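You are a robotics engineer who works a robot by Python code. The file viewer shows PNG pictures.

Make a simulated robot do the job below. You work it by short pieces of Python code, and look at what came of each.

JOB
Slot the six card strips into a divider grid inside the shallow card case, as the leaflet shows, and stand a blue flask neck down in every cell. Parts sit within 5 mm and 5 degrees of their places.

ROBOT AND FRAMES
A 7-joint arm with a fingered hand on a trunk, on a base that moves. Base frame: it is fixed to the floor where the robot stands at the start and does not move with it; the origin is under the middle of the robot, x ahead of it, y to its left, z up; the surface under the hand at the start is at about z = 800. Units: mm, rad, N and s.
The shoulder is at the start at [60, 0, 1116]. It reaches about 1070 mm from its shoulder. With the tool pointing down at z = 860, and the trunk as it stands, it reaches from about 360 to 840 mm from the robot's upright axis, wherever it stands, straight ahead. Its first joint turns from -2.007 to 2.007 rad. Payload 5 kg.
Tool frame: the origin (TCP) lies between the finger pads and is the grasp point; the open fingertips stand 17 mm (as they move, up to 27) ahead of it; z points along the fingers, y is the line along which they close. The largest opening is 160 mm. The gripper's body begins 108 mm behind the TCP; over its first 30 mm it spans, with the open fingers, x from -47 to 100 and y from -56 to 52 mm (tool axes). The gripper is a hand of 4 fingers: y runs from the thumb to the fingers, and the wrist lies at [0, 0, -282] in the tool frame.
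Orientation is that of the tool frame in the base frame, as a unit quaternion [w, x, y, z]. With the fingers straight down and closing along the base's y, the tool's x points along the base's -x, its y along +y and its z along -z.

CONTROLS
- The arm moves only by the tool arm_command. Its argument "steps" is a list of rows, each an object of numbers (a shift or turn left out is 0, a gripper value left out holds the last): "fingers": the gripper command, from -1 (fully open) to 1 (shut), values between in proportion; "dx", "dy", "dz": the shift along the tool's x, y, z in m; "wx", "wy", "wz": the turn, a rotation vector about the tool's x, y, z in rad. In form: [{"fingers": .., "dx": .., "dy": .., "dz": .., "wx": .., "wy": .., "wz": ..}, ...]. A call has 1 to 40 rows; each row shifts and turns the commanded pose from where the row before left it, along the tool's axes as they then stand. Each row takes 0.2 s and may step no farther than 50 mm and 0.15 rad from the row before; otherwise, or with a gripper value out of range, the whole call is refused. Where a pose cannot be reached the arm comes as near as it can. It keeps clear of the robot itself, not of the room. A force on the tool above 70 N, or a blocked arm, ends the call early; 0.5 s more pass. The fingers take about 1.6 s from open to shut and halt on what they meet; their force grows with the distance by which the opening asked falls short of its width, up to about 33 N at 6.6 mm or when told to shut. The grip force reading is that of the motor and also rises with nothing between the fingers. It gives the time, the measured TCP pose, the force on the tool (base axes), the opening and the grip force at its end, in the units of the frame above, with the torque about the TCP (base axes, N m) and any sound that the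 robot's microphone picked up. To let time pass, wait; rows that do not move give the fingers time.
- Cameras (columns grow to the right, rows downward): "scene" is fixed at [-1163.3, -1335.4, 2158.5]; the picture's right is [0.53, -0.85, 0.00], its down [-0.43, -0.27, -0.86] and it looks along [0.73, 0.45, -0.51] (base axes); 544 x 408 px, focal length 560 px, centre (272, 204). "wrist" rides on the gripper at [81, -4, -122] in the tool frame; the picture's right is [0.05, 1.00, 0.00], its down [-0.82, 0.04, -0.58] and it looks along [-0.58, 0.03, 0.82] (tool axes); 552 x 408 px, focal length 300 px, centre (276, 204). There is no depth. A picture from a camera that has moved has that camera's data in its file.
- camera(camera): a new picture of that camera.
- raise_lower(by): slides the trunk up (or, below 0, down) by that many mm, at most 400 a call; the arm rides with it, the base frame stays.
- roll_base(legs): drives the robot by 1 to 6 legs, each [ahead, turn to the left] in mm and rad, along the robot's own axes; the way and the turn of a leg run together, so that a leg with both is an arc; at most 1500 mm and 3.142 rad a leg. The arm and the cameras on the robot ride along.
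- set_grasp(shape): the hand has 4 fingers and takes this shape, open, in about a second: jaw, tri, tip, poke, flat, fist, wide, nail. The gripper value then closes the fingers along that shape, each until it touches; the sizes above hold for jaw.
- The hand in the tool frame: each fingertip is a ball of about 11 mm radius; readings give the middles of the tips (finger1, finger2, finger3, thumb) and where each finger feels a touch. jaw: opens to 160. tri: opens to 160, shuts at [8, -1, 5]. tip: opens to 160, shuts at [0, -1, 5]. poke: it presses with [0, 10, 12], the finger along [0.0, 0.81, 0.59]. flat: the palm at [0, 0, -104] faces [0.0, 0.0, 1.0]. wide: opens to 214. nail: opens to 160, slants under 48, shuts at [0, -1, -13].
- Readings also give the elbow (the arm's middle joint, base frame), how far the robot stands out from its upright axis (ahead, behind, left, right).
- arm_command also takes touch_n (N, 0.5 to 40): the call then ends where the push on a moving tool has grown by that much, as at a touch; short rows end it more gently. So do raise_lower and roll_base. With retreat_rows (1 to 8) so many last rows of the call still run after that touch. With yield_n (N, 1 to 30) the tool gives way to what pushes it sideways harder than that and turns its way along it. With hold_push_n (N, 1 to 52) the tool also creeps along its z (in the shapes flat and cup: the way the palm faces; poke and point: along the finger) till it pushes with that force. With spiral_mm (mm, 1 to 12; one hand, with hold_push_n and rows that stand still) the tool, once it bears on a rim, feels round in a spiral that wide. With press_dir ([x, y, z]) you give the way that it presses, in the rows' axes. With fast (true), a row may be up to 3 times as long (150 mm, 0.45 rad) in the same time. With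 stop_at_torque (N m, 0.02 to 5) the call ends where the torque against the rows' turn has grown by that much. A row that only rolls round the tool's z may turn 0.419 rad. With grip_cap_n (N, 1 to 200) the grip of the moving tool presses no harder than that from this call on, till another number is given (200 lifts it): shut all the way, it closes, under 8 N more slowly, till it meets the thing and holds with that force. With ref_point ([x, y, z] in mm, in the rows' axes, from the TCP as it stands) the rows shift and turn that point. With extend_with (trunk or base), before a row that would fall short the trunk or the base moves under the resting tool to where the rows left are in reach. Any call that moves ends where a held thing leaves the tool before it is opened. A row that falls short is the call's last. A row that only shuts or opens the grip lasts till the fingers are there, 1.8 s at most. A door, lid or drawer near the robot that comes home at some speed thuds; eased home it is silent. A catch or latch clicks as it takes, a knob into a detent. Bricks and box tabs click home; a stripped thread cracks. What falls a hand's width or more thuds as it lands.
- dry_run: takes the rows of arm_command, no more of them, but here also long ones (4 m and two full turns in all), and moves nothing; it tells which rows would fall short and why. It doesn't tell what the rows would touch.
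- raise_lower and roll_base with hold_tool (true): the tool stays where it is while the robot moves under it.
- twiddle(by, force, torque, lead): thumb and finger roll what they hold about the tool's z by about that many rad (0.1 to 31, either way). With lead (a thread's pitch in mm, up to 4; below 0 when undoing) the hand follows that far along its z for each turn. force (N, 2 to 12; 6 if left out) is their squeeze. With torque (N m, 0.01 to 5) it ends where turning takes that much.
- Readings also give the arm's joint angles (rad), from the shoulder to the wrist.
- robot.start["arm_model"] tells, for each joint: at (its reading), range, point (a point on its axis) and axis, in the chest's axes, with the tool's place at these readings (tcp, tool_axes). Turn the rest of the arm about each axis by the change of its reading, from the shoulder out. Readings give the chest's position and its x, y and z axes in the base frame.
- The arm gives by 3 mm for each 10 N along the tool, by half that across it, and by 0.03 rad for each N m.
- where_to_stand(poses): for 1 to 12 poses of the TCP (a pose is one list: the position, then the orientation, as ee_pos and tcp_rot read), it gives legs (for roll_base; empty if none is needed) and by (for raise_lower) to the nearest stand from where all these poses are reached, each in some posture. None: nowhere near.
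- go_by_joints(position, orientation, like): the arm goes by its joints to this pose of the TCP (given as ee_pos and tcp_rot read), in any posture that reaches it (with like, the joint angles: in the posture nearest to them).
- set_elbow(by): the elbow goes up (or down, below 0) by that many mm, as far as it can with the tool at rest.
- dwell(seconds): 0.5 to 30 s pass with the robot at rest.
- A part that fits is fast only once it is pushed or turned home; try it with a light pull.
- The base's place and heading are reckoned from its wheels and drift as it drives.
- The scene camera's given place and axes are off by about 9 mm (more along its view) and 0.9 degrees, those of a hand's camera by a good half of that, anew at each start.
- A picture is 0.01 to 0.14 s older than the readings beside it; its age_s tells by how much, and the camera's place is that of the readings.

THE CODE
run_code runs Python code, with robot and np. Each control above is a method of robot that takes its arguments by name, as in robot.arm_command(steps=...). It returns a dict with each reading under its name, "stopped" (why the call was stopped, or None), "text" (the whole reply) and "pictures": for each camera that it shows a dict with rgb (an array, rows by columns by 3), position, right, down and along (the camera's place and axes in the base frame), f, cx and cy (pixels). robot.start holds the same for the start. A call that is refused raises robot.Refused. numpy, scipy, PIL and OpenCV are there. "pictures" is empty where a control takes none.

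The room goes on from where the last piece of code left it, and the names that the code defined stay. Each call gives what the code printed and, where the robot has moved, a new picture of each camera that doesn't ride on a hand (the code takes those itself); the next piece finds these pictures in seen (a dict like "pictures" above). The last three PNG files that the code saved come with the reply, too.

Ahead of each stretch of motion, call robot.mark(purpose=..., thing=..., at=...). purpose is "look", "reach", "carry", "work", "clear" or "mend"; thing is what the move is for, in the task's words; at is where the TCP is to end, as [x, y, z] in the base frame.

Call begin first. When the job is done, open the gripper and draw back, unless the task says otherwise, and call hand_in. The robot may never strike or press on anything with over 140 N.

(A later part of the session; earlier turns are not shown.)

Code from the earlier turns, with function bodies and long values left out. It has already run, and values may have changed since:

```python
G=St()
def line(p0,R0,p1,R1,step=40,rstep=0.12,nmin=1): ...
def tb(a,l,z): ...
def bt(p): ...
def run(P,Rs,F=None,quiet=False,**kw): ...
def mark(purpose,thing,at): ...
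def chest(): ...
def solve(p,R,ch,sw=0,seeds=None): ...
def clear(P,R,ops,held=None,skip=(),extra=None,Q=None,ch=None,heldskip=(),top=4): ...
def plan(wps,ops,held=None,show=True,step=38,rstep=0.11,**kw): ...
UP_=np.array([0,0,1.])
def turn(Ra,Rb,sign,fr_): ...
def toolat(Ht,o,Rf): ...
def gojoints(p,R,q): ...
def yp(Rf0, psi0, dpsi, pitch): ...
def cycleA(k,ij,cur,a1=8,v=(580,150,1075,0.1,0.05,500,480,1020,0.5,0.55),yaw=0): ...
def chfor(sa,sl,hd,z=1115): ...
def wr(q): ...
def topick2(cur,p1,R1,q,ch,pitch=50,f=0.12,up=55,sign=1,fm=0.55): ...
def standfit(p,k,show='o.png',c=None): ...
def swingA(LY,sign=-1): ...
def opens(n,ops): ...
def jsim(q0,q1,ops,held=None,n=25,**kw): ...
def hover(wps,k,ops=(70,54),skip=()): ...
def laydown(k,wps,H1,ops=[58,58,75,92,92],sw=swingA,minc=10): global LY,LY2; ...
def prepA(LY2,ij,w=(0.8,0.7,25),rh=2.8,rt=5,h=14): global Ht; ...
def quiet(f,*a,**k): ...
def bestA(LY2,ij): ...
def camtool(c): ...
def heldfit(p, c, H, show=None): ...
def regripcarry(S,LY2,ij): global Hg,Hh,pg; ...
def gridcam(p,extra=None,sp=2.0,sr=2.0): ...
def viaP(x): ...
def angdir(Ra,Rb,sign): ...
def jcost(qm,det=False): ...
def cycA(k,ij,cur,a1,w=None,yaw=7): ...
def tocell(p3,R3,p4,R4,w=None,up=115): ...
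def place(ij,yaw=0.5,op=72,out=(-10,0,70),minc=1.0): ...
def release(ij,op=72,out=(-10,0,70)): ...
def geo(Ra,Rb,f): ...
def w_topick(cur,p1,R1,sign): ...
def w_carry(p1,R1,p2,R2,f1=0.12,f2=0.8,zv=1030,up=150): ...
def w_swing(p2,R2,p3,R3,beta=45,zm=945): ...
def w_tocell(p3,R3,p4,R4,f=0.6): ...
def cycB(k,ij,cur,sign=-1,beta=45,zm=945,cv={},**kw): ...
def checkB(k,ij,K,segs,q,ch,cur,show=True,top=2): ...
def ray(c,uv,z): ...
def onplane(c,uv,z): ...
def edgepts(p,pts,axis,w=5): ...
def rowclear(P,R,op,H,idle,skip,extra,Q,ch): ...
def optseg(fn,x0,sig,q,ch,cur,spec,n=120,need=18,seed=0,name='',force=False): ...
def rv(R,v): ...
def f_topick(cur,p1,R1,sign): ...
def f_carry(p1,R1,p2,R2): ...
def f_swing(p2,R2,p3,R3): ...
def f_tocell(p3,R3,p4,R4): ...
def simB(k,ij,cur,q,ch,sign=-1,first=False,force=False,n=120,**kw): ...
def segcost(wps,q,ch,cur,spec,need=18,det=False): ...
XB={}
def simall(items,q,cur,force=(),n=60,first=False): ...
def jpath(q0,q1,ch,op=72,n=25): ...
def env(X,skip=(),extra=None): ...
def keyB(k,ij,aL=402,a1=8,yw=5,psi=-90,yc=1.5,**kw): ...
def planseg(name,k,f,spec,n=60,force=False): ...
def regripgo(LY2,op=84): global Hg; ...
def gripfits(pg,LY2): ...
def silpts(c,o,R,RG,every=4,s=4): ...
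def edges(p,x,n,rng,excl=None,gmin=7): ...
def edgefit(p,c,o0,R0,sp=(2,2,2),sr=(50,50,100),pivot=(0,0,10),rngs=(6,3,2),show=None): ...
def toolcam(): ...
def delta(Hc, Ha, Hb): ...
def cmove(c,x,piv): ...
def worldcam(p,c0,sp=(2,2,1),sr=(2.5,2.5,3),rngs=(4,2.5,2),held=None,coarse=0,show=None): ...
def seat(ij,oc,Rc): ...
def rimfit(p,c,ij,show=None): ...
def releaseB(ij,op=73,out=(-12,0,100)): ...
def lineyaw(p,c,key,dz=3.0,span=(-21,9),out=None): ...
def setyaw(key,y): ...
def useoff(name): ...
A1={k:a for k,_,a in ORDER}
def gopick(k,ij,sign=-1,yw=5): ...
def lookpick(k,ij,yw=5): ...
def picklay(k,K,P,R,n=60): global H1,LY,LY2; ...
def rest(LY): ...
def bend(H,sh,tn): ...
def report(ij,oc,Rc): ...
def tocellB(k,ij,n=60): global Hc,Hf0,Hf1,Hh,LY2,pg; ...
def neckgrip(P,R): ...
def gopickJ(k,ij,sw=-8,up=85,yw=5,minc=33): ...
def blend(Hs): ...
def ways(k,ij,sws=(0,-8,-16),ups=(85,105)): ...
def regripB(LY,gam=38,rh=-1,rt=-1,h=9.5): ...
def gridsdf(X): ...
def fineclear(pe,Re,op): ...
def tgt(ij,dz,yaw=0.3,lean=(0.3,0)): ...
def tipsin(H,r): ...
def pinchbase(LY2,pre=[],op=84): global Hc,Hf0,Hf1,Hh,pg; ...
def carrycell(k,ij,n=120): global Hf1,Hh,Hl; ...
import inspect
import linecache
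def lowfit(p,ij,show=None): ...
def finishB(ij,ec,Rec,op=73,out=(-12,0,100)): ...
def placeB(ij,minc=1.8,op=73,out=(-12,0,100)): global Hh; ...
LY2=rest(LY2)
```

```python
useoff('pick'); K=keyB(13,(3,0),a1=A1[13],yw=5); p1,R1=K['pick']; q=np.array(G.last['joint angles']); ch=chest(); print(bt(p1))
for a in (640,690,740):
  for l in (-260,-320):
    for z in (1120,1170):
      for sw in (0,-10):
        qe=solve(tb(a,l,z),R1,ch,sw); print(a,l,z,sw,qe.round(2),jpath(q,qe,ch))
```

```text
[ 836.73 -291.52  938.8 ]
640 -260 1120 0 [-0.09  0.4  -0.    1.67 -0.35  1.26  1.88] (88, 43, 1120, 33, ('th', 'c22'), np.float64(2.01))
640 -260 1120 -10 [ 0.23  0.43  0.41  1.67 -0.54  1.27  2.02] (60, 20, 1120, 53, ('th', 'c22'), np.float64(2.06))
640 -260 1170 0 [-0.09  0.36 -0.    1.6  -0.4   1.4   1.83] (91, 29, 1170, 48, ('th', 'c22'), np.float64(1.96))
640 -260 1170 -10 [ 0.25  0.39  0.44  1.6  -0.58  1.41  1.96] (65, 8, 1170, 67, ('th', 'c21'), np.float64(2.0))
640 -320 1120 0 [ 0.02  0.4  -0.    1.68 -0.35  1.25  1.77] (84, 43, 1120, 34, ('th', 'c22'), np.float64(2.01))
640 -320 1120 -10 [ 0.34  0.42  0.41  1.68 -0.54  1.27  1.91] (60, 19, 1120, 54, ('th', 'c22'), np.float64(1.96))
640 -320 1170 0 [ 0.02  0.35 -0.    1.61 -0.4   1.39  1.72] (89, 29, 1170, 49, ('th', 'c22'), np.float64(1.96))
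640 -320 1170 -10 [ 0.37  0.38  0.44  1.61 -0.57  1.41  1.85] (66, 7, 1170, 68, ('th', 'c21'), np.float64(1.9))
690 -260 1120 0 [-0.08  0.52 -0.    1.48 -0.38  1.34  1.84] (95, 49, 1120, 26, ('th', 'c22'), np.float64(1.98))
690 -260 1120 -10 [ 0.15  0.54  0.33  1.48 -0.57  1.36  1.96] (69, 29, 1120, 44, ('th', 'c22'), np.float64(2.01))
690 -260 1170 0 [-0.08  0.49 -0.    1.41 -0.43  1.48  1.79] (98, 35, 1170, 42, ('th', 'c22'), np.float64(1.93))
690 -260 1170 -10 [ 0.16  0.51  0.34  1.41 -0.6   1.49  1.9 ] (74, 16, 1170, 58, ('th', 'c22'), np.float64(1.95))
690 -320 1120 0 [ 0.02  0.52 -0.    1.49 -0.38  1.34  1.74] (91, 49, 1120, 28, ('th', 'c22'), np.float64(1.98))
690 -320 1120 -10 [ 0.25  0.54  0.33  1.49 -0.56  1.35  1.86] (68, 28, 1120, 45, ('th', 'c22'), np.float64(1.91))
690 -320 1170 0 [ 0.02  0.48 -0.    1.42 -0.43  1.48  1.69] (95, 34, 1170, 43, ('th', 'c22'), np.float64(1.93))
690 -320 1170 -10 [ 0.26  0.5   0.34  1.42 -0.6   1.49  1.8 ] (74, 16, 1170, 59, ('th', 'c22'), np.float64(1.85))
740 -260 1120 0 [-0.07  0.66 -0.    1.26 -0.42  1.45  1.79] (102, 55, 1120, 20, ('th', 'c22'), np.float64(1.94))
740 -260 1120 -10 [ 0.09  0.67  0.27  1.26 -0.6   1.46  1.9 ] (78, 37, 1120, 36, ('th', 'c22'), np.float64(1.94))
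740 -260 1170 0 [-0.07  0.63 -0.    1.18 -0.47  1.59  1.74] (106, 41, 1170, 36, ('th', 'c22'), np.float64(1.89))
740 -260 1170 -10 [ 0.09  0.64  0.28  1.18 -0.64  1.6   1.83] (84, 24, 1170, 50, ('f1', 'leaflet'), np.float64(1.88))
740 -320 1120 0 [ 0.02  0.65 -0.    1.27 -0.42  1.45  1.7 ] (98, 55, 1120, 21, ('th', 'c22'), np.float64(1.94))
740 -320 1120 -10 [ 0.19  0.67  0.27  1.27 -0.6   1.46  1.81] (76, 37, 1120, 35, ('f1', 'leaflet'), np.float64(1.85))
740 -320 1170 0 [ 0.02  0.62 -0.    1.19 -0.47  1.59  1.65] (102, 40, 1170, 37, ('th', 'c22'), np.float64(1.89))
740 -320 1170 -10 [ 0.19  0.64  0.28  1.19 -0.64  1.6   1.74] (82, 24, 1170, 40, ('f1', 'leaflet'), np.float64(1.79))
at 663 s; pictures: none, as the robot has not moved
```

```python
pm=tb(675,-320,1145); qe=solve(pm,R1,ch,-5); j=jpath(q,qe,ch); print(qe,j)
Pl,Rl=line(pm,R1,p1+UP_*85,R1,30,0.1); G.idle=(100,124); cl=clear(Pl+[p1],Rl+[R1],66); print(cl)
assert j[1]<35 and j[3]>36 and min(c[0] for c in cl if c[2]!=13)>22
mark('reach','blue flask',p1); r=gojoints(pm,R1,qe); assert not r['stopped']
P,R,ok,cl=plan([(p1+UP_*85,R1)],66); assert ok and cl[0][0]>25
r=run(P,R,opens(len(P),[73,54])); assert not r['stopped']
K,P,R=lookpick(13,(3,0),5)
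```

```text
[ 0.16  0.47  0.18  1.51 -0.48  1.38  1.79] (78, 28, 1145, 47, ('th', 'c22'), np.float64(1.88))
[(12.6, 'f2', 13, 7), (14.7, 'th', 13, 7), (28.9, 'f1', 14, 7), (33.5, 'th', 'leaflet', 6)]
t 666.7 tb [ 675.34 -319.37 1144.9 ] err [ 0.34  0.63 -0.1 ] [-3.56  4.4  -1.15] F [-0.16  0.15 -0.1 ] M [0.0, 0.02, 0.01] open 72.6 grip 0.1 stop 
    {'joint angles': [0.18, 0.469, 0.22, 1.511, -0.504, 1.389, 1.806]}
7 rows; every row is in reach | q [ 0.05  1.06  0.17  0.78 -0.62  1.56  1.76] margin 0.75 [(33.5, 'th', 'leaflet', 6), (42.8, 'cam', 'wall', 6), (61.8, 'body', 'leaflet', 6), (69.9, 'body', 'wall', 6)]
t 668.5 tb [ 837.32 -292.49 1023.9 ] err [ 0.6  -0.97  0.1 ] [-1.99  0.21  1.53] F [-0.29  0.21 -0.4 ] M [-0.02, -0.02, -0.02] open 54.1 grip 0.1 stop 
    {'joint angles': [0.031, 1.068, 0.141, 0.764, -0.595, 1.571, 1.744]}
neck [ 833.76 -288.16  939.67] moved [-2.54  4.04  0.  ] score 106
flask shift u,t,h [-0.3  0.2 -0. ] turn [-0.   0.1 -2.5] n 82 / 213 rms 0.58 mean -0.1
yaw -129.7 was -127.2
5 rows; every row is in reach | q [ 0.04  1.14  0.15  0.84 -0.54  1.37  1.88] margin 0.76 [(8.7, 'f2', 13, 4), (10.3, 'th', 13, 4), (34.5, 'body', 'leaflet', 4), (36.6, 'th', 'leaflet', 0)]
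at 668 s; pictures: scene, w.png, o.png
```

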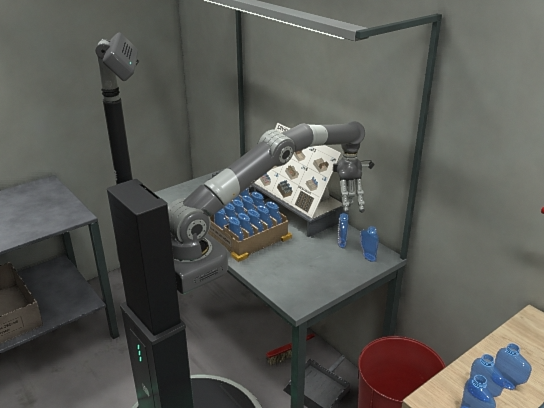

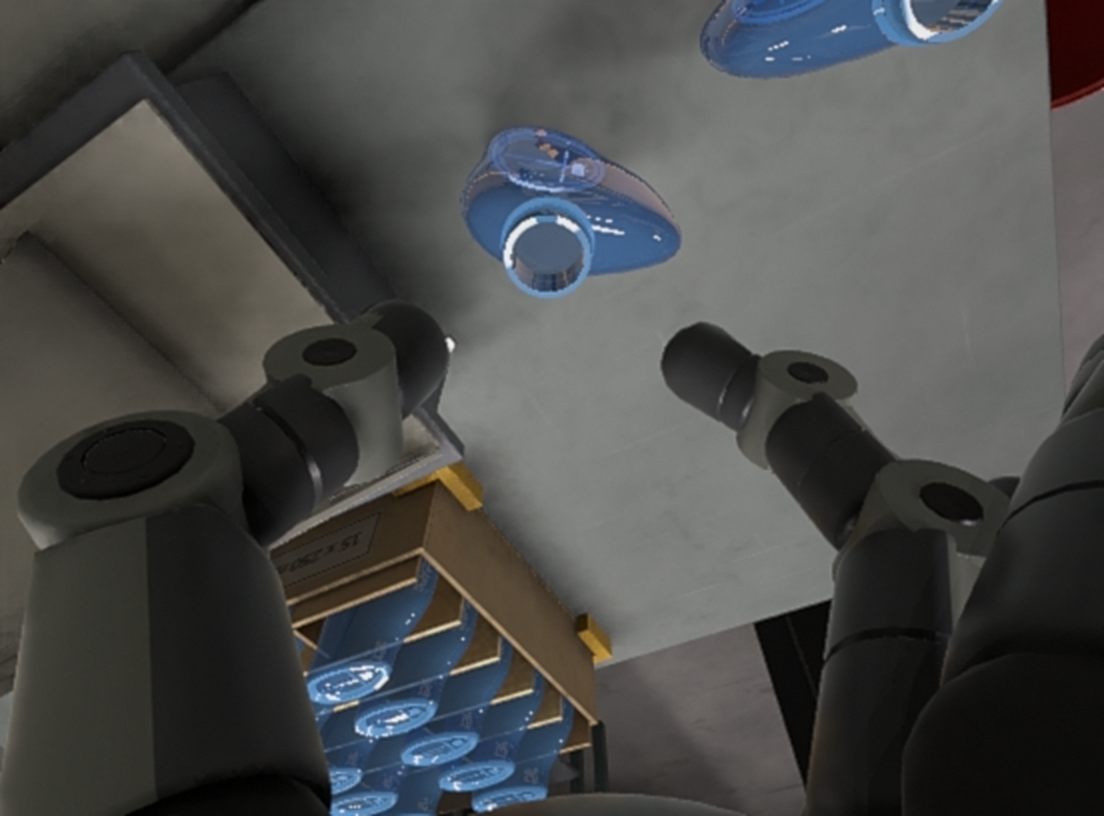

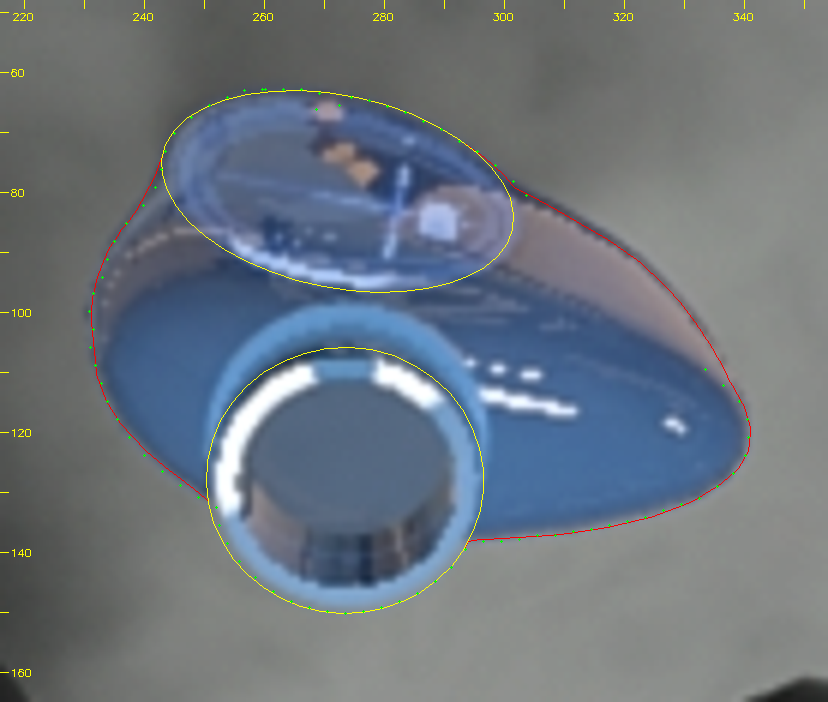

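```python
picklay(13,K,P,R,n=220)
```

```text
neck grip 27.0 13.7 None [None, [-1.4, 14.5, 5.5], None, [1.7, -17.0, 3.2]] [ 0.46 -0.68  0.1 ]
carry   29 rows pen 0.2 [ 1.49  1.83  0.84  1.02 -1.05  2.39 -1.7 ] sw -59 m 0.12 q2 0.85 q6 0.79 dq 0.21 tight -0.0 / -1.0 ('flask', 'table') 0
every row is in reach
down [ 401.6  -553.37  819.7 ] [ 0.49 -0.46  0.9 ]
flask shift u,t,h [-1.6  0.5 -3.1] turn [-1.   1.2  1. ] n 116 / 116 rms 0.59 mean 0.08
lying [ 399.23 -411.55  816.96] [ 0.02 -1.    0.02]
swing   26 rows pen 0.0 [ 0.53  1.19  0.9   2.36 -2.34  2.15 -2.17] sw -53 m 0.18 q2 1.19 q6 2.15 dq 0.11 tight 13.9 / 12.9 ('f2', 'table') 0
every row is in reach
flask shift u,t,h [-2.5  0.2  2.1] turn [-0.4 -0.8 -0.6] n 157 / 157 rms 0.49 mean -0.03
[ 397.7  -413.66  816.83] [ 0.99  0.01 -0.11] [ 0.01 -1.    0.02]
at 687 s; pictures: scene, o1.png, w.png, o.png
```

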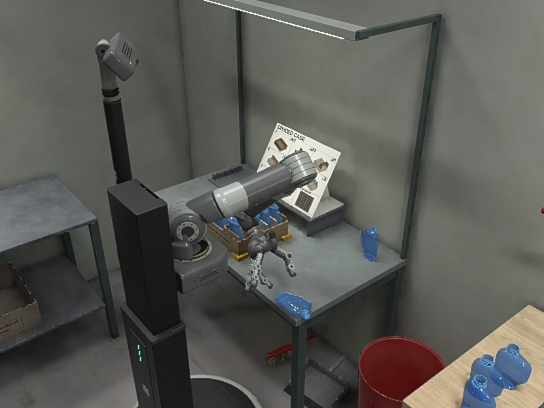

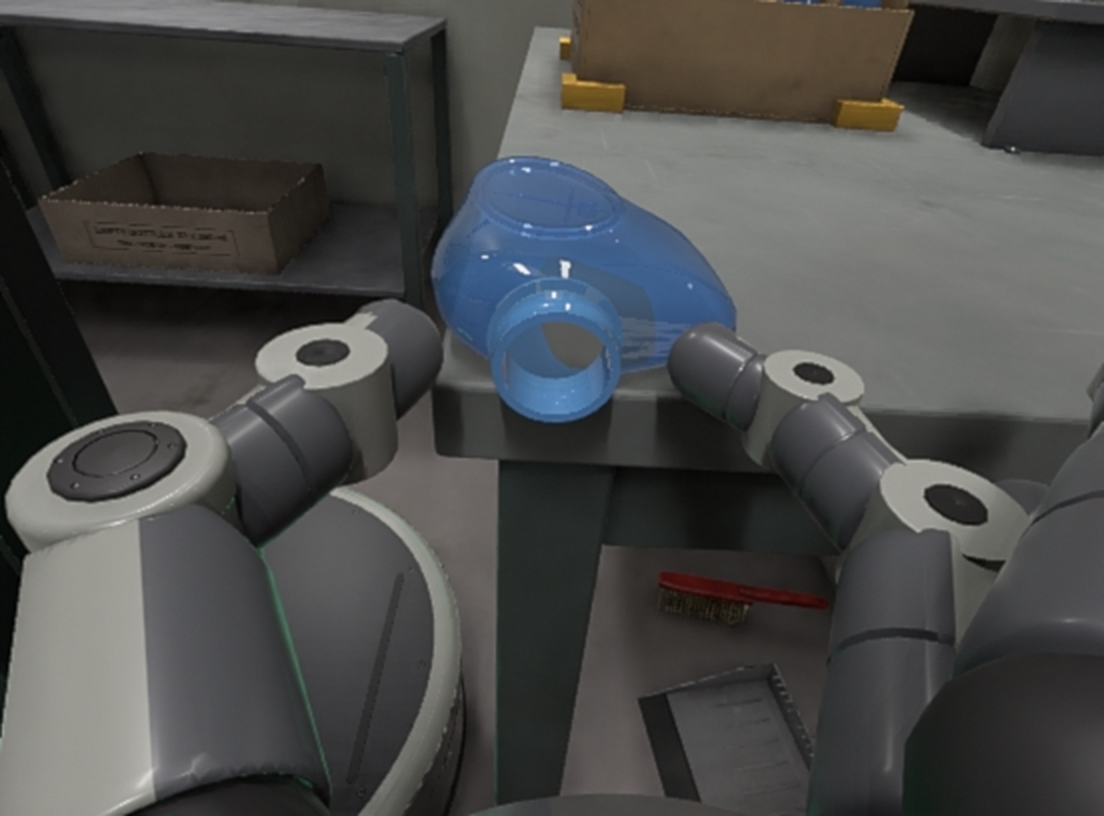

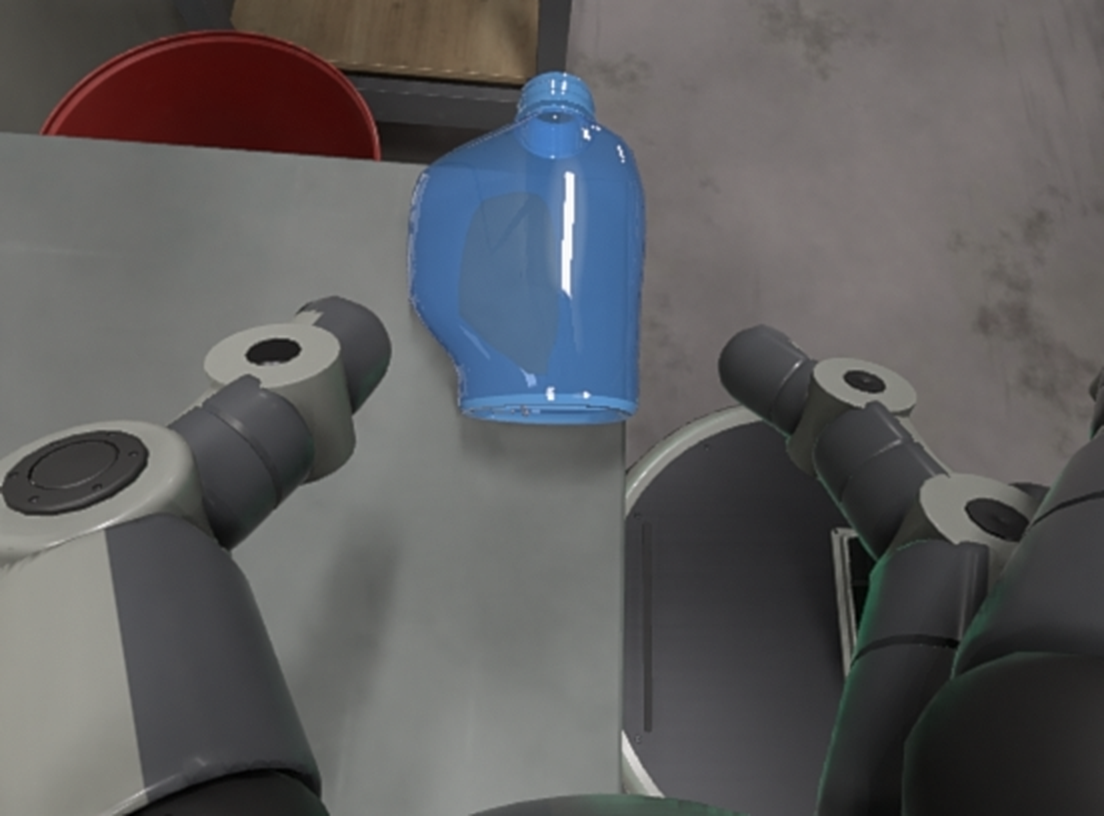

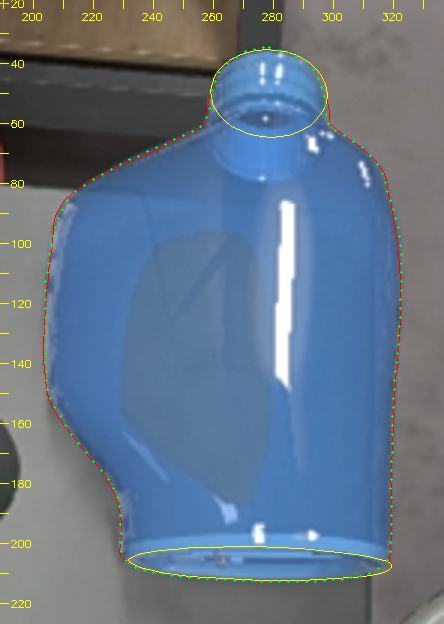

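```python
LY2=rest(LY2); pinchbase(LY2)
```

```text
4 rows; every row is in reach | q [ 0.47  1.31  0.73  2.27 -2.4   2.03 -2.05] margin 0.21 [(6.5, 'th', 'table', 3), (7.6, 'th', 'ly', 3), (9.1, 'f2', 'ly', 3), (19.7, 'f2', 'table', 3)]
touch None [-0.41 -0.04 -0.5 ] [ 1.58 -0.72  1.81]
60.1 11.7 [None, [1.2, 32.4, 4.9], None, [-0.8, -34.5, 7.5]] [0.59 0.43 0.4 ]
flask shift u,t,h [ 1.3 -0.   0.3] turn [-0.  -1.  -2.5] n 150 / 150 rms 0.8 mean -0.14
edge shift u,t,h [-0.1 -1.   0.4] turn [-0.7 -0.   0.4] n 111 rms 0.53 mean 0.03
tips [[41.7, 9.2, 8.6], [-40.5, -4.6, 10.4]]
lifted 60.3 11.4 [None, [1.6, 33.0, 4.0], None, [-1.3, -33.9, 7.7]] None
edge shift u,t,h [-0.3 -0.4  0.3] turn [1.3 0.1 0.3] n 113 rms 0.51 mean 0.01
tips [[42.0, 9.3, 8.1], [-40.2, -3.9, 10.0]]
at 691 s; pictures: scene, w.png, o.png
```

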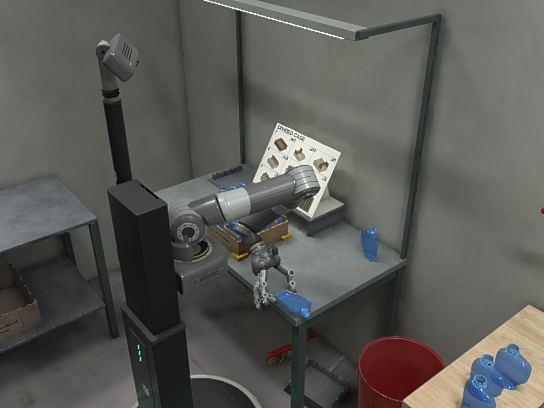

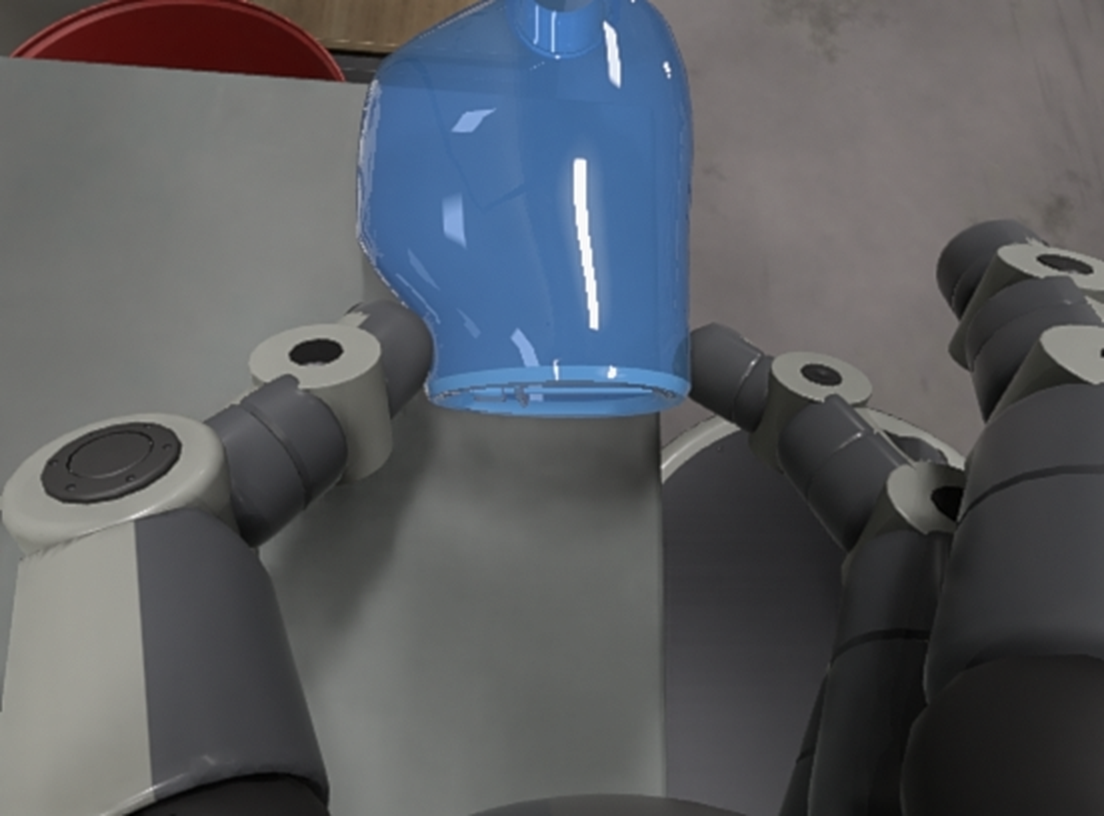

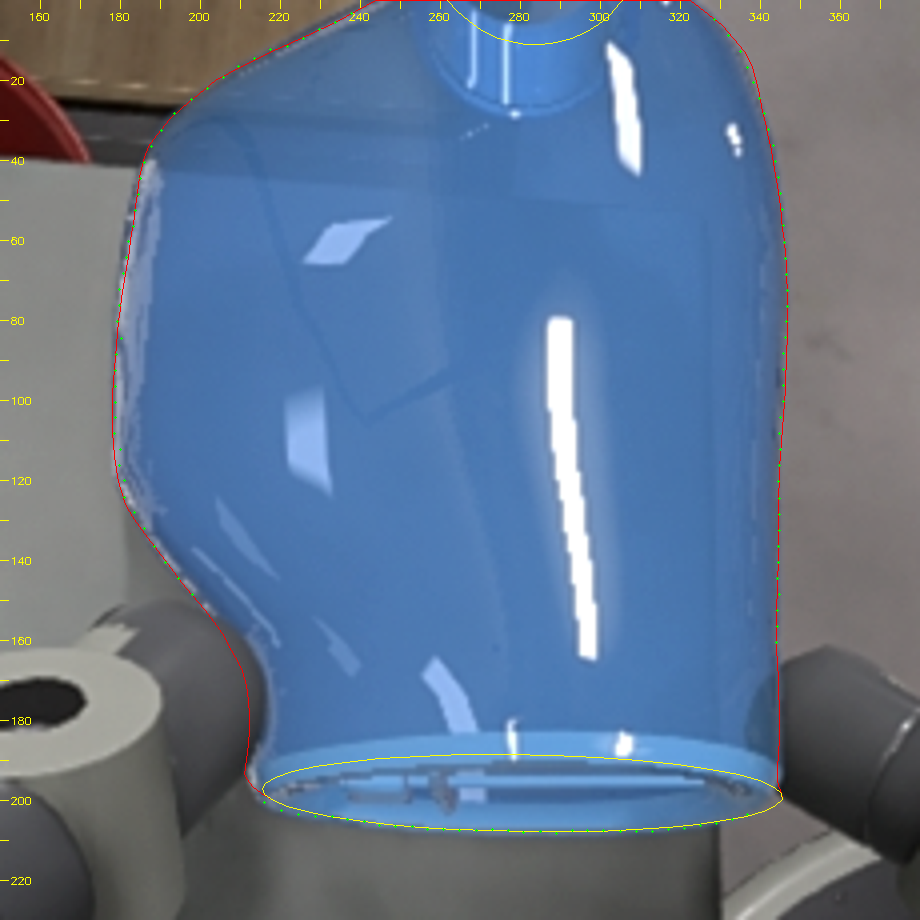

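```python
carrycell(13,(3,0))
```

```text
roll of earlier grips against this fit [-2.1 -1.4 -3.3 -3.  -0.4 -0.9 -0.6 -1.8 -2. ]
tocell  27 rows pen 0.2 [-0.28  1.18  1.38  1.71 -2.46  2.05 -0.16] sw -66 m 0.17 q2 0.79 q6 2.04 dq 0.2 tight 4.6 / 3.6 ('flask', 'table') 0
every row is in reach
59.7 11.5 [None, [1.9, 32.6, 6.2], None, [-1.1, -33.2, 7.7]]
edge shift u,t,h [ 0.7  0.1 -0.1] turn [-0.1  0.2 -1.9] n 112 rms 0.58 mean -0.01
cam [ 2.7 -0.4 -1. ] [-1.2  2.1 -0.7] {'g0': (1, 0.7), 'g2': (2, 0.1), 'Rt2': (2, 1.1), 'Rt3': (1, 1.1), 'Rwt': (1, -0.1), 'cL': (2, -0.0)} {'c00': (33, -0.6, 0.4), 'c01': (25, -0.4, 0.5), 'c02': (31, -0.4, 0.5), 'c12': (36, -0.4, 0.6), 'c11': (24, -0.3, 0.7), 'c10': (26, -0.4, 0.6), 'c22': (36, -0.3, 0.6), 'c21': (36, -0.2, 0.5), 'c31': (40, -0.4, 0.7), 'c20': (34, -0.5, 0.5)}
tool by picture - est [ 2.6 -0.6 -1.2]
base [  1.9  -2.3 116.7] neck [  0.4  -1.9 116.7] turn [-0.6 -0.2 -1.6]
at 697 s; pictures: scene, w.png, o1.png, o.png
```

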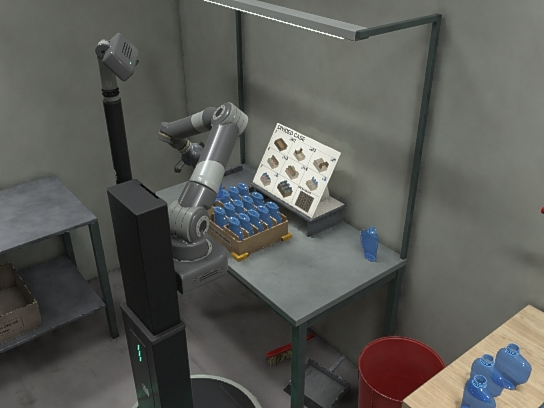

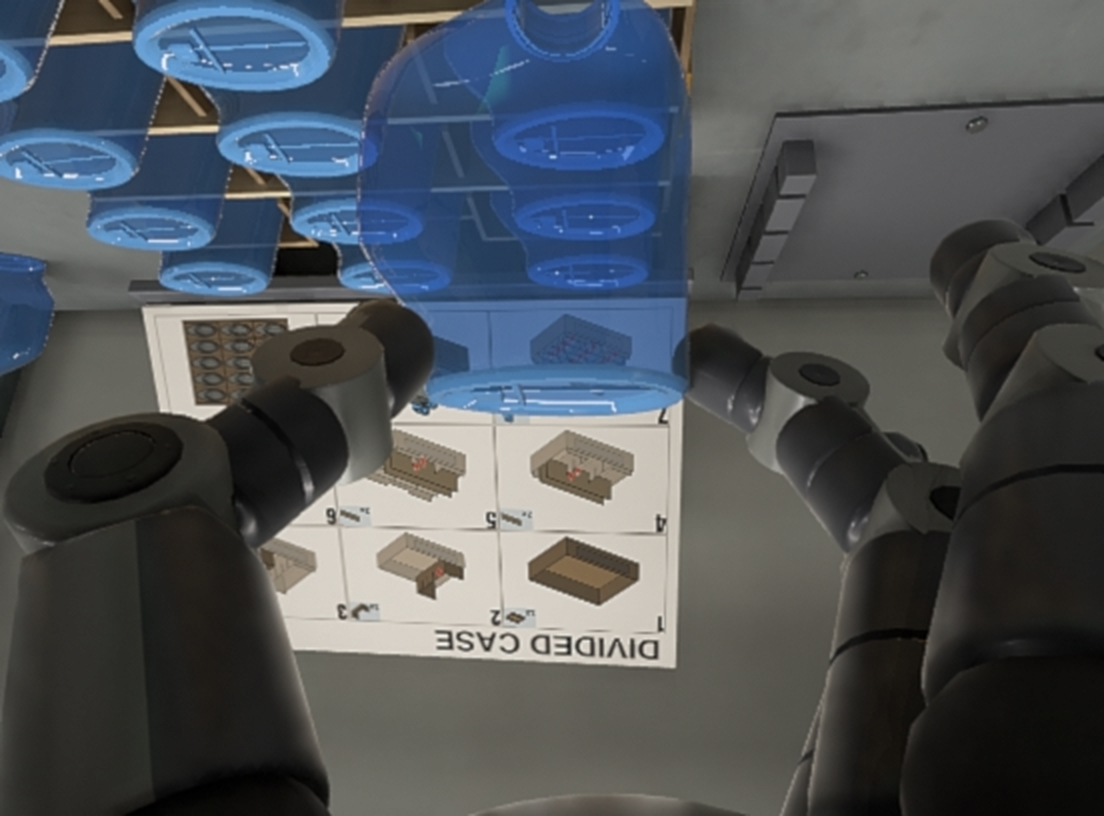

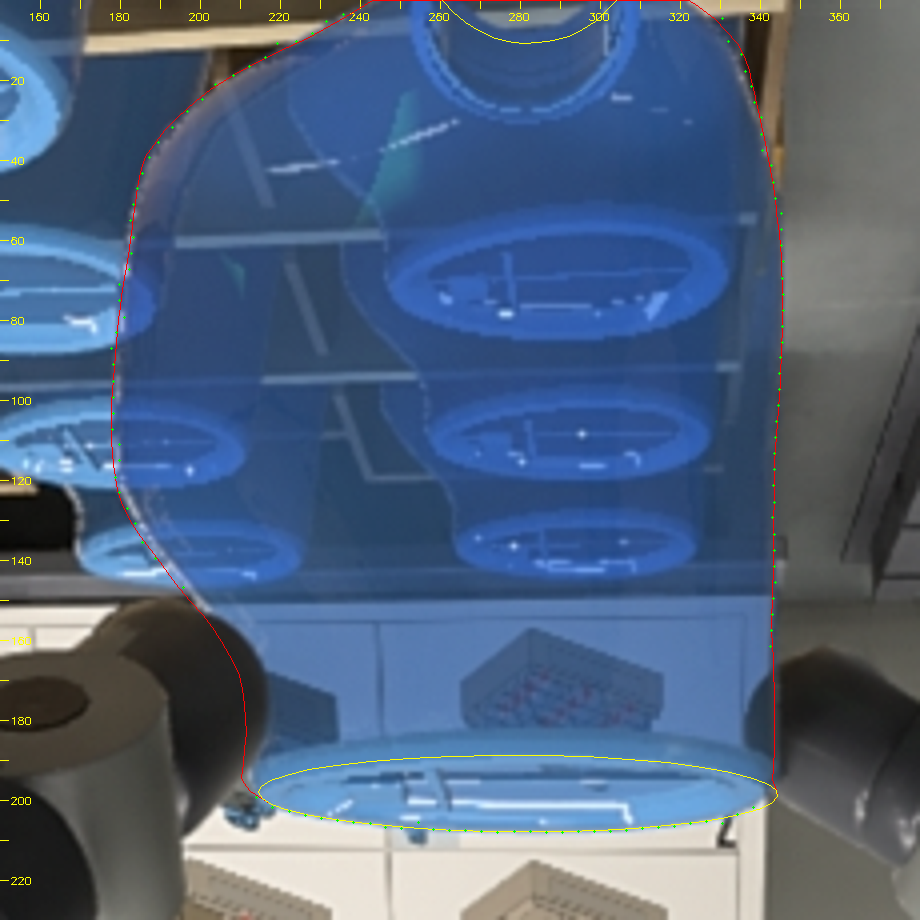

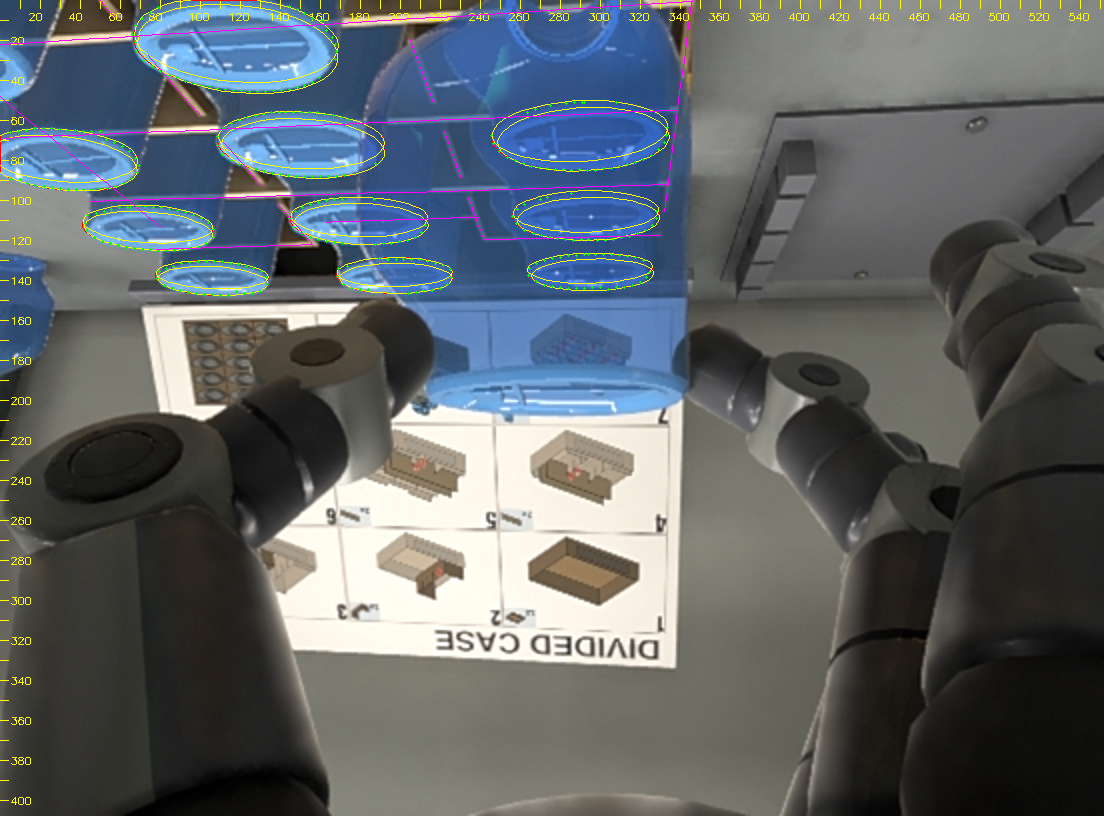

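```python
placeB((3,0))
```

```text
neck by references - by own grip [[1.2, 0.3, -0.2], [1.5, 0.1, -0.2], [0.9, 0.0, -0.1], [0.6, -0.1, -0.0], [1.1, -0.0, -0.1], [-0.5, -1.2, -0.1], [1.7, -0.4, -0.1], [1.1, -0.7, -0.1], [0.9, -0.3, -0.1]]
roll of earlier grips against this fit [-0.2  0.5 -1.4 -1.1  1.5  1.   1.3  0.1 -0.1]
every row is in reach [(14.3, 'th', 'c41'), (15.2, 'th', 'c31'), (20.7, 'th', 'grid'), (22.8, 'f2', 'grid')]
force [ 0.82  0.09 -0.8 ]
cam [ 1.8 -0.3 -0.5] [ 5.2 -2.2 -2.3] {'g2': (1, 0.8), 'g3': (8, 0.0), 'Lt3': (3, -0.2), 'Lt4': (7, -0.0), 'cL': (1, -0.2)} {'c00': (35, -0.2, 0.8), 'c01': (15, -0.2, 0.8), 'c12': (9, 0.2, 0.9), 'c10': (43, 0.1, 0.8), 'c22': (18, -0.8, 0.8), 'c31': (41, -0.6, 1.2), 'c41': (20, 0.2, 0.7), 'c20': (43, 0.5, 0.8)}
base [ 0.5 -0.6  6.8] neck [1.2 1.1 6.8] turn [ 0.3 -0.7 -0.2]
cam [-1.2  0.9  0.5] [ 2.8 -0.7 -3.6] {'g2': (1, 0.5), 'g3': (8, -0.0), 'Lt2': (1, -0.9), 'Lt3': (3, -0.1), 'Lt4': (7, 0.0), 'cL': (5, -0.0)} {'c00': (37, -0.2, 0.6), 'c01': (14, 0.4, 0.8), 'c12': (9, 0.1, 0.7), 'c10': (40, 0.3, 0.8), 'c22': (13, 0.0, 1.1), 'c31': (25, 0.1, 1.2), 'c41': (19, 0.7, 0.7), 'c20': (42, 0.8, 0.7)}
base [-0.6  0.3  7.6] neck [-0.1  1.7  7.6] turn [ 0.2 -0.6 -0.1]
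cam [-3.2  1.   0.5] [ 2.  -0.7 -3.7] {'g2': (1, 0.5), 'g3': (6, -0.0), 'Lt2': (1, -0.9), 'Lt3': (3, -0.1), 'Lt4': (7, -0.0), 'cL': (5, -0.0)} {'c00': (37, -0.2, 0.6), 'c01': (15, 0.8, 0.5), 'c12': (9, 0.2, 0.6), 'c10': (40, 0.2, 0.8), 'c22': (10, 0.6, 0.5), 'c31': (22, 0.3, 1.2), 'c41': (19, 0.7, 0.7), 'c20': (40, 0.6, 0.6)}
base [-0.6  0.4  7.6] neck [-0.1  1.7  7.6] turn [ 0.2 -0.5 -0.1]
base [-0.6  0.3  7.6] neck [-0.1  1.7  7.6] turn [ 0.2 -0.6 -0.1]
t 700.3 tb [500.27 175.84 938.3 ] err [-1.82  1.51  4.52] [ 2.12 -3.75  5.3 ] F [-0.09 -0.35  1.2 ] M [0.01, -0.06, 0.01] open 59.7 grip 12.2 stop stopped in row 4: the force on the tool changed by as much as was asked; the commanded pos
    {'touch': [None, [1.3, 32.5, 6.9], None, [-0.2, -34.3, 7.7]], 'joint angles': [-0.449, 1.114, 0.977, 1.717, -2.197, 1.613, 0.25]}
touch at 0.0 [-0.09 -0.35  1.2 ] [None, [1.3, 32.5, 6.9], None, [-0.2, -34.3, 7.7]]
open 72.3 None
t 703.3 tb [ 488.66  174.98 1037.  ] err [ 0.38 -0.95 -1.3 ] [-0.95  3.75 -4.59] F [0.28 0.1  0.8 ] M [-0.02, 0.0, 0.01] open 72.3 grip 0.0 stop 
    {'joint angles': [-0.407, 0.946, 1.075, 1.738, -2.068, 1.677, 0.122]}
cam [ 4.  -0.9 -1.1] [ 1.2  3.7 -2.7] {'g0': (1, 0.7), 'g1': (1, 0.4), 'g2': (2, 0.0), 'Lt0': (2, -0.1), 'Lt1': (2, -0.3), 'Lt2': (3, -0.1), 'Lt3': (3, 0.1), 'Lwt2': (1, 0.4), 'Rt1': (3, 1.2), 'Rt2': (1, 0.9), 'cL': (8, -0.3), 'cB': (1, 0.1)} {'c00': (33, -0.1, 0.7), 'c01': (17, -0.3, 0.8), 'c02': (30, -0.3, 0.6), 'c12': (35, -0.5, 0.6), 'c11': (36, -0.4, 0.7), 'c10': (39, -0.4, 0.8), 'c22': (38, -0.4, 0.5), 'c32': (12, -0.8, 0.7), 'c21': (44, -0.0, 0.9), 'c31': (54, -0.2, 0.8), 'c41': (31, -0.4, 0.8), 'c20': (47, 0.2, 0.8)}
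cell (3, 0) off x,y,yaw [0.8 0.4 0.7] n 79 rms 0.54
yaw by mould line (-1.0, 23)
at 703 s; pictures: scene, o1.png, w.png, o.png
```

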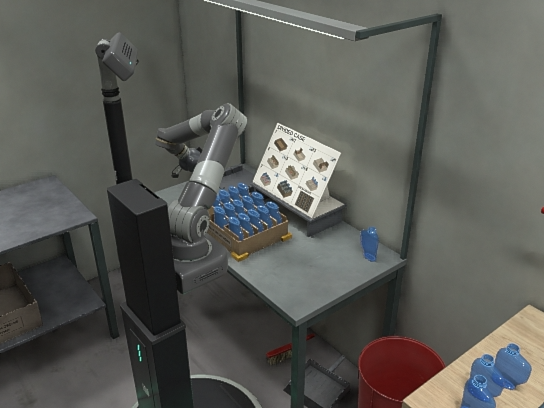

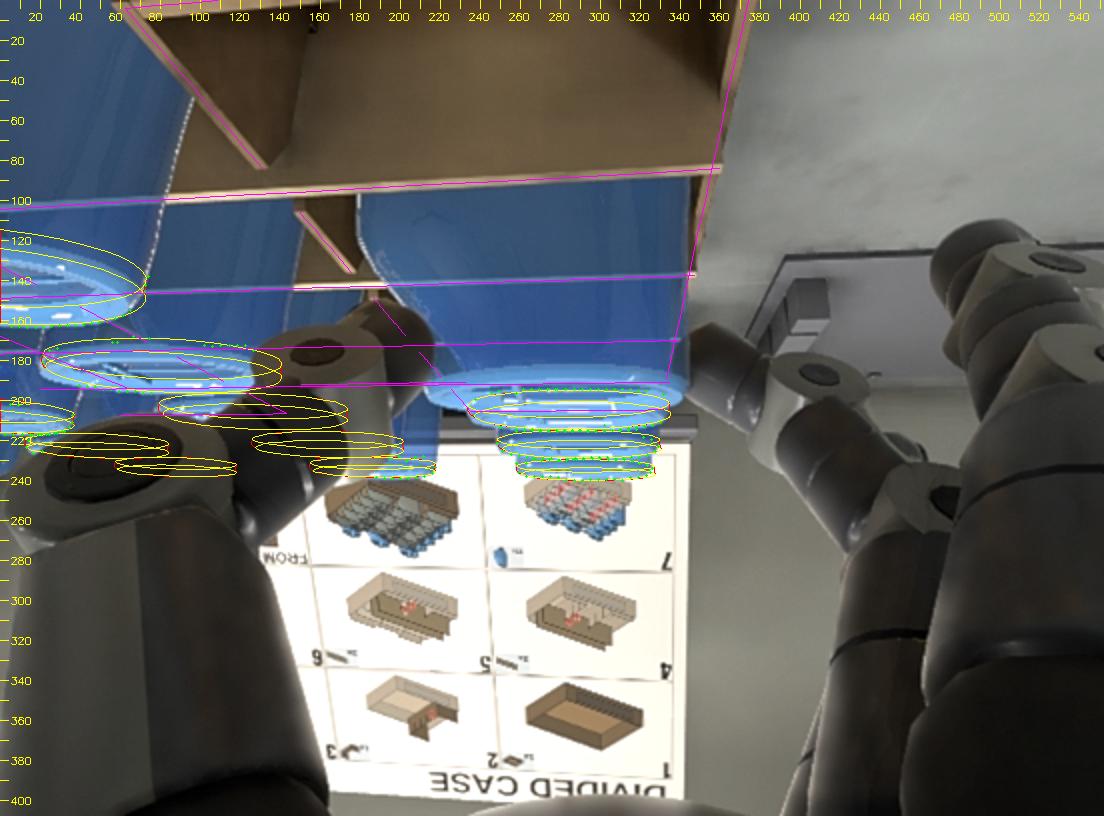

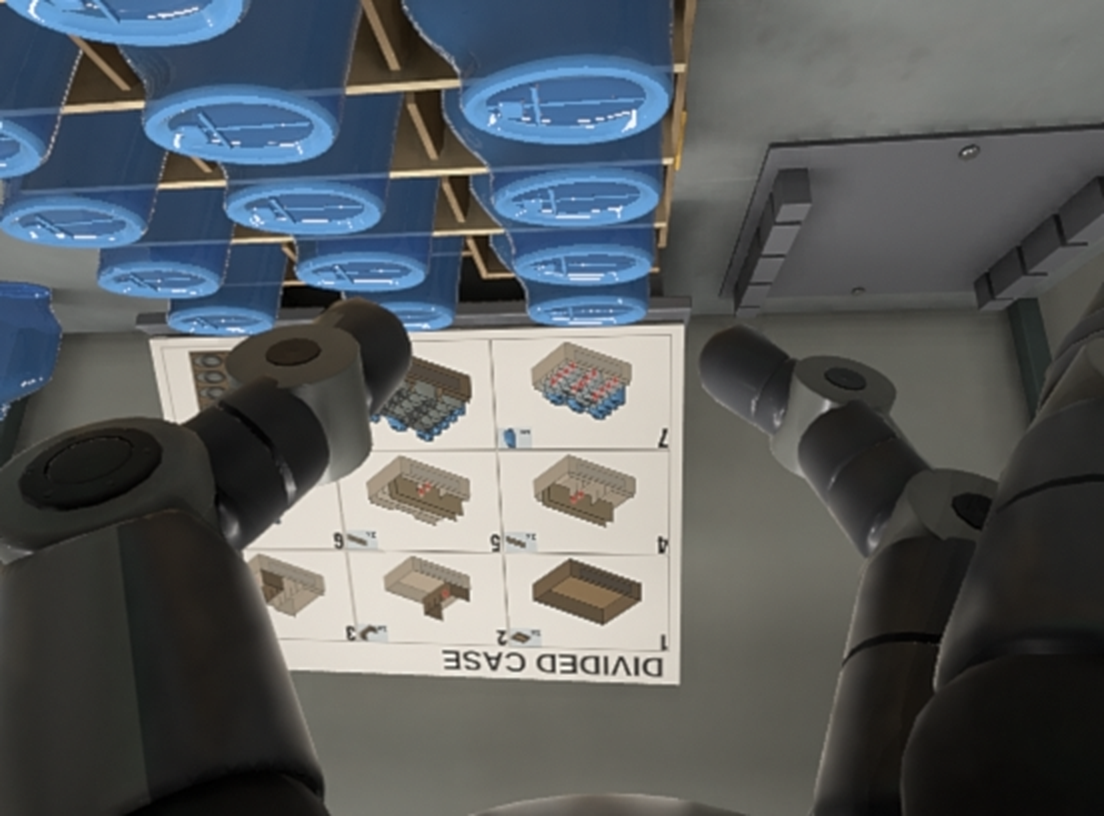

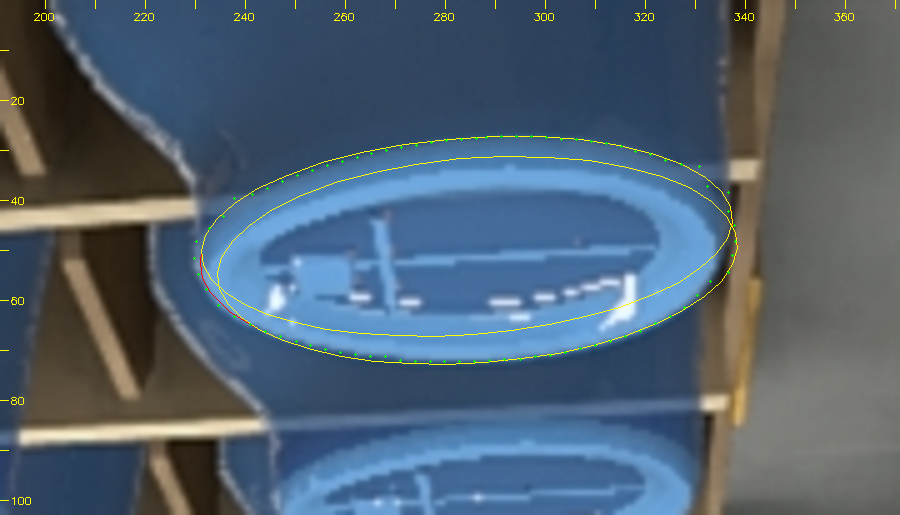

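```python
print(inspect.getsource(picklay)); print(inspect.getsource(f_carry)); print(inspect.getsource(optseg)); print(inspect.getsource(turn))
print(list(XB.keys()))
useoff('pick'); K=keyB(14,(4,0),a1=A1[14],yw=5); p1,R1=K['pick']; q=np.array(G.last['joint angles']); ch=chest(); print(bt(p1),bt(R1[:,0]),bt(R1[:,1]),bt(R1[:,2]))
G.idle=(100,124); print(clear([p1,p1+UP_*85],[R1,R1],66,top=6))
for sw in (0,-10,-20):
  for up in (85,150,200):
    qe=solve(p1+UP_*up,R1,ch,sw); print(sw,up,None if qe is None else (qe.round(2),jpath(q,qe,ch)))
```

```text
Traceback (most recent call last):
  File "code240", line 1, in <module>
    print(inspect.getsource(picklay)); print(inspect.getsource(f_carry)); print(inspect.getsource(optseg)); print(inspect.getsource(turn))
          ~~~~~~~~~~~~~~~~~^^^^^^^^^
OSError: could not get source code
at 703 s; pictures: none, as the robot has not moved
```

```python
for n in range(1,240):
    s=''.join(linecache.getlines('code%d'%n))
    if 'def picklay' in s: last=(n,s)
print(last[0]); i=last[1].find('def picklay'); print(last[1][i:i+2500])
print(list(XB.keys()))
useoff('pick'); K=keyB(14,(4,0),a1=A1[14],yw=5); p1,R1=K['pick']; q=np.array(G.last['joint angles']); ch=chest(); print(bt(p1),bt(R1[:,0]),bt(R1[:,1]),bt(R1[:,2]))
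G.idle=(100,124); print(clear([p1,p1+UP_*85],[R1,R1],66,top=6))
for sw in (0,-10,-20):
  for up in (85,150,200):
    qe=solve(p1+UP_*up,R1,ch,sw); print(sw,up,None if qe is None else (qe.round(2),jpath(q,qe,ch)))
```

```text
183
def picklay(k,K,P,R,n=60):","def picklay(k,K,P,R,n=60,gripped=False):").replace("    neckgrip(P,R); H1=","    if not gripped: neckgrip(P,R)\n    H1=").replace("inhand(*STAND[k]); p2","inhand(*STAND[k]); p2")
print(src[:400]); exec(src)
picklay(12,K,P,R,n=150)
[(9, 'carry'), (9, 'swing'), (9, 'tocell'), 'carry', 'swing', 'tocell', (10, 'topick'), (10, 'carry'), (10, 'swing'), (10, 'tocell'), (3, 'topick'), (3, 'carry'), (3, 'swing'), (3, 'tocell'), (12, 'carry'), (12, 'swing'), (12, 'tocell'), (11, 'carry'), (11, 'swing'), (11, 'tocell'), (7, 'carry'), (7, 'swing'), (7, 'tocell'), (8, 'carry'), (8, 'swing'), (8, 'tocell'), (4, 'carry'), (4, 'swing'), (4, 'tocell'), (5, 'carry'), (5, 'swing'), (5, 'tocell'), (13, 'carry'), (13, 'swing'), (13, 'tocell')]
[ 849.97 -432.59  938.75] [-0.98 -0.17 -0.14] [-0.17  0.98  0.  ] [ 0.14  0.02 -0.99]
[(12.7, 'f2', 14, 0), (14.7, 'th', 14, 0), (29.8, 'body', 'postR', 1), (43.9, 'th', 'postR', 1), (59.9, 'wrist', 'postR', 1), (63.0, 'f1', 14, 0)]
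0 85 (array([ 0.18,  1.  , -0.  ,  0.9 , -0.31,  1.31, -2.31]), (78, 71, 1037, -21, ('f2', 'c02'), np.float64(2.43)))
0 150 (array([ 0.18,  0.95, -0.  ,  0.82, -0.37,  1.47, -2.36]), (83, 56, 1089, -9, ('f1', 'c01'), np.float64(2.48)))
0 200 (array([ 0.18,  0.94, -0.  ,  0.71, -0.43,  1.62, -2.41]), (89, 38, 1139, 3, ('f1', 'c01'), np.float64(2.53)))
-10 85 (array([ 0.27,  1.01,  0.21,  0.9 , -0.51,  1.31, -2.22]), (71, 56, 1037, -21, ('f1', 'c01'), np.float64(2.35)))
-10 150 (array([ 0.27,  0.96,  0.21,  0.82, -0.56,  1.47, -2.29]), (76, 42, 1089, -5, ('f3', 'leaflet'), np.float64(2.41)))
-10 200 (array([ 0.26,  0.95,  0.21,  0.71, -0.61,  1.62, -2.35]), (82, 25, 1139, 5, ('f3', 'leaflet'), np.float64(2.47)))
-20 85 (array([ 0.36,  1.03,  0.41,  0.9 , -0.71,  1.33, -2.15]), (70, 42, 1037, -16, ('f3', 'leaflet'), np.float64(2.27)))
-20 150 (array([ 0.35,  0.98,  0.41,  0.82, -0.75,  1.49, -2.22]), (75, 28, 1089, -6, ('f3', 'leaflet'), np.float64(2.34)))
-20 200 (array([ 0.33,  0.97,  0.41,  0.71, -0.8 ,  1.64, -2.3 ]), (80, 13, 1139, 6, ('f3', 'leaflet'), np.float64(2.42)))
at 703 s; pictures: none, as the robot has not moved
```

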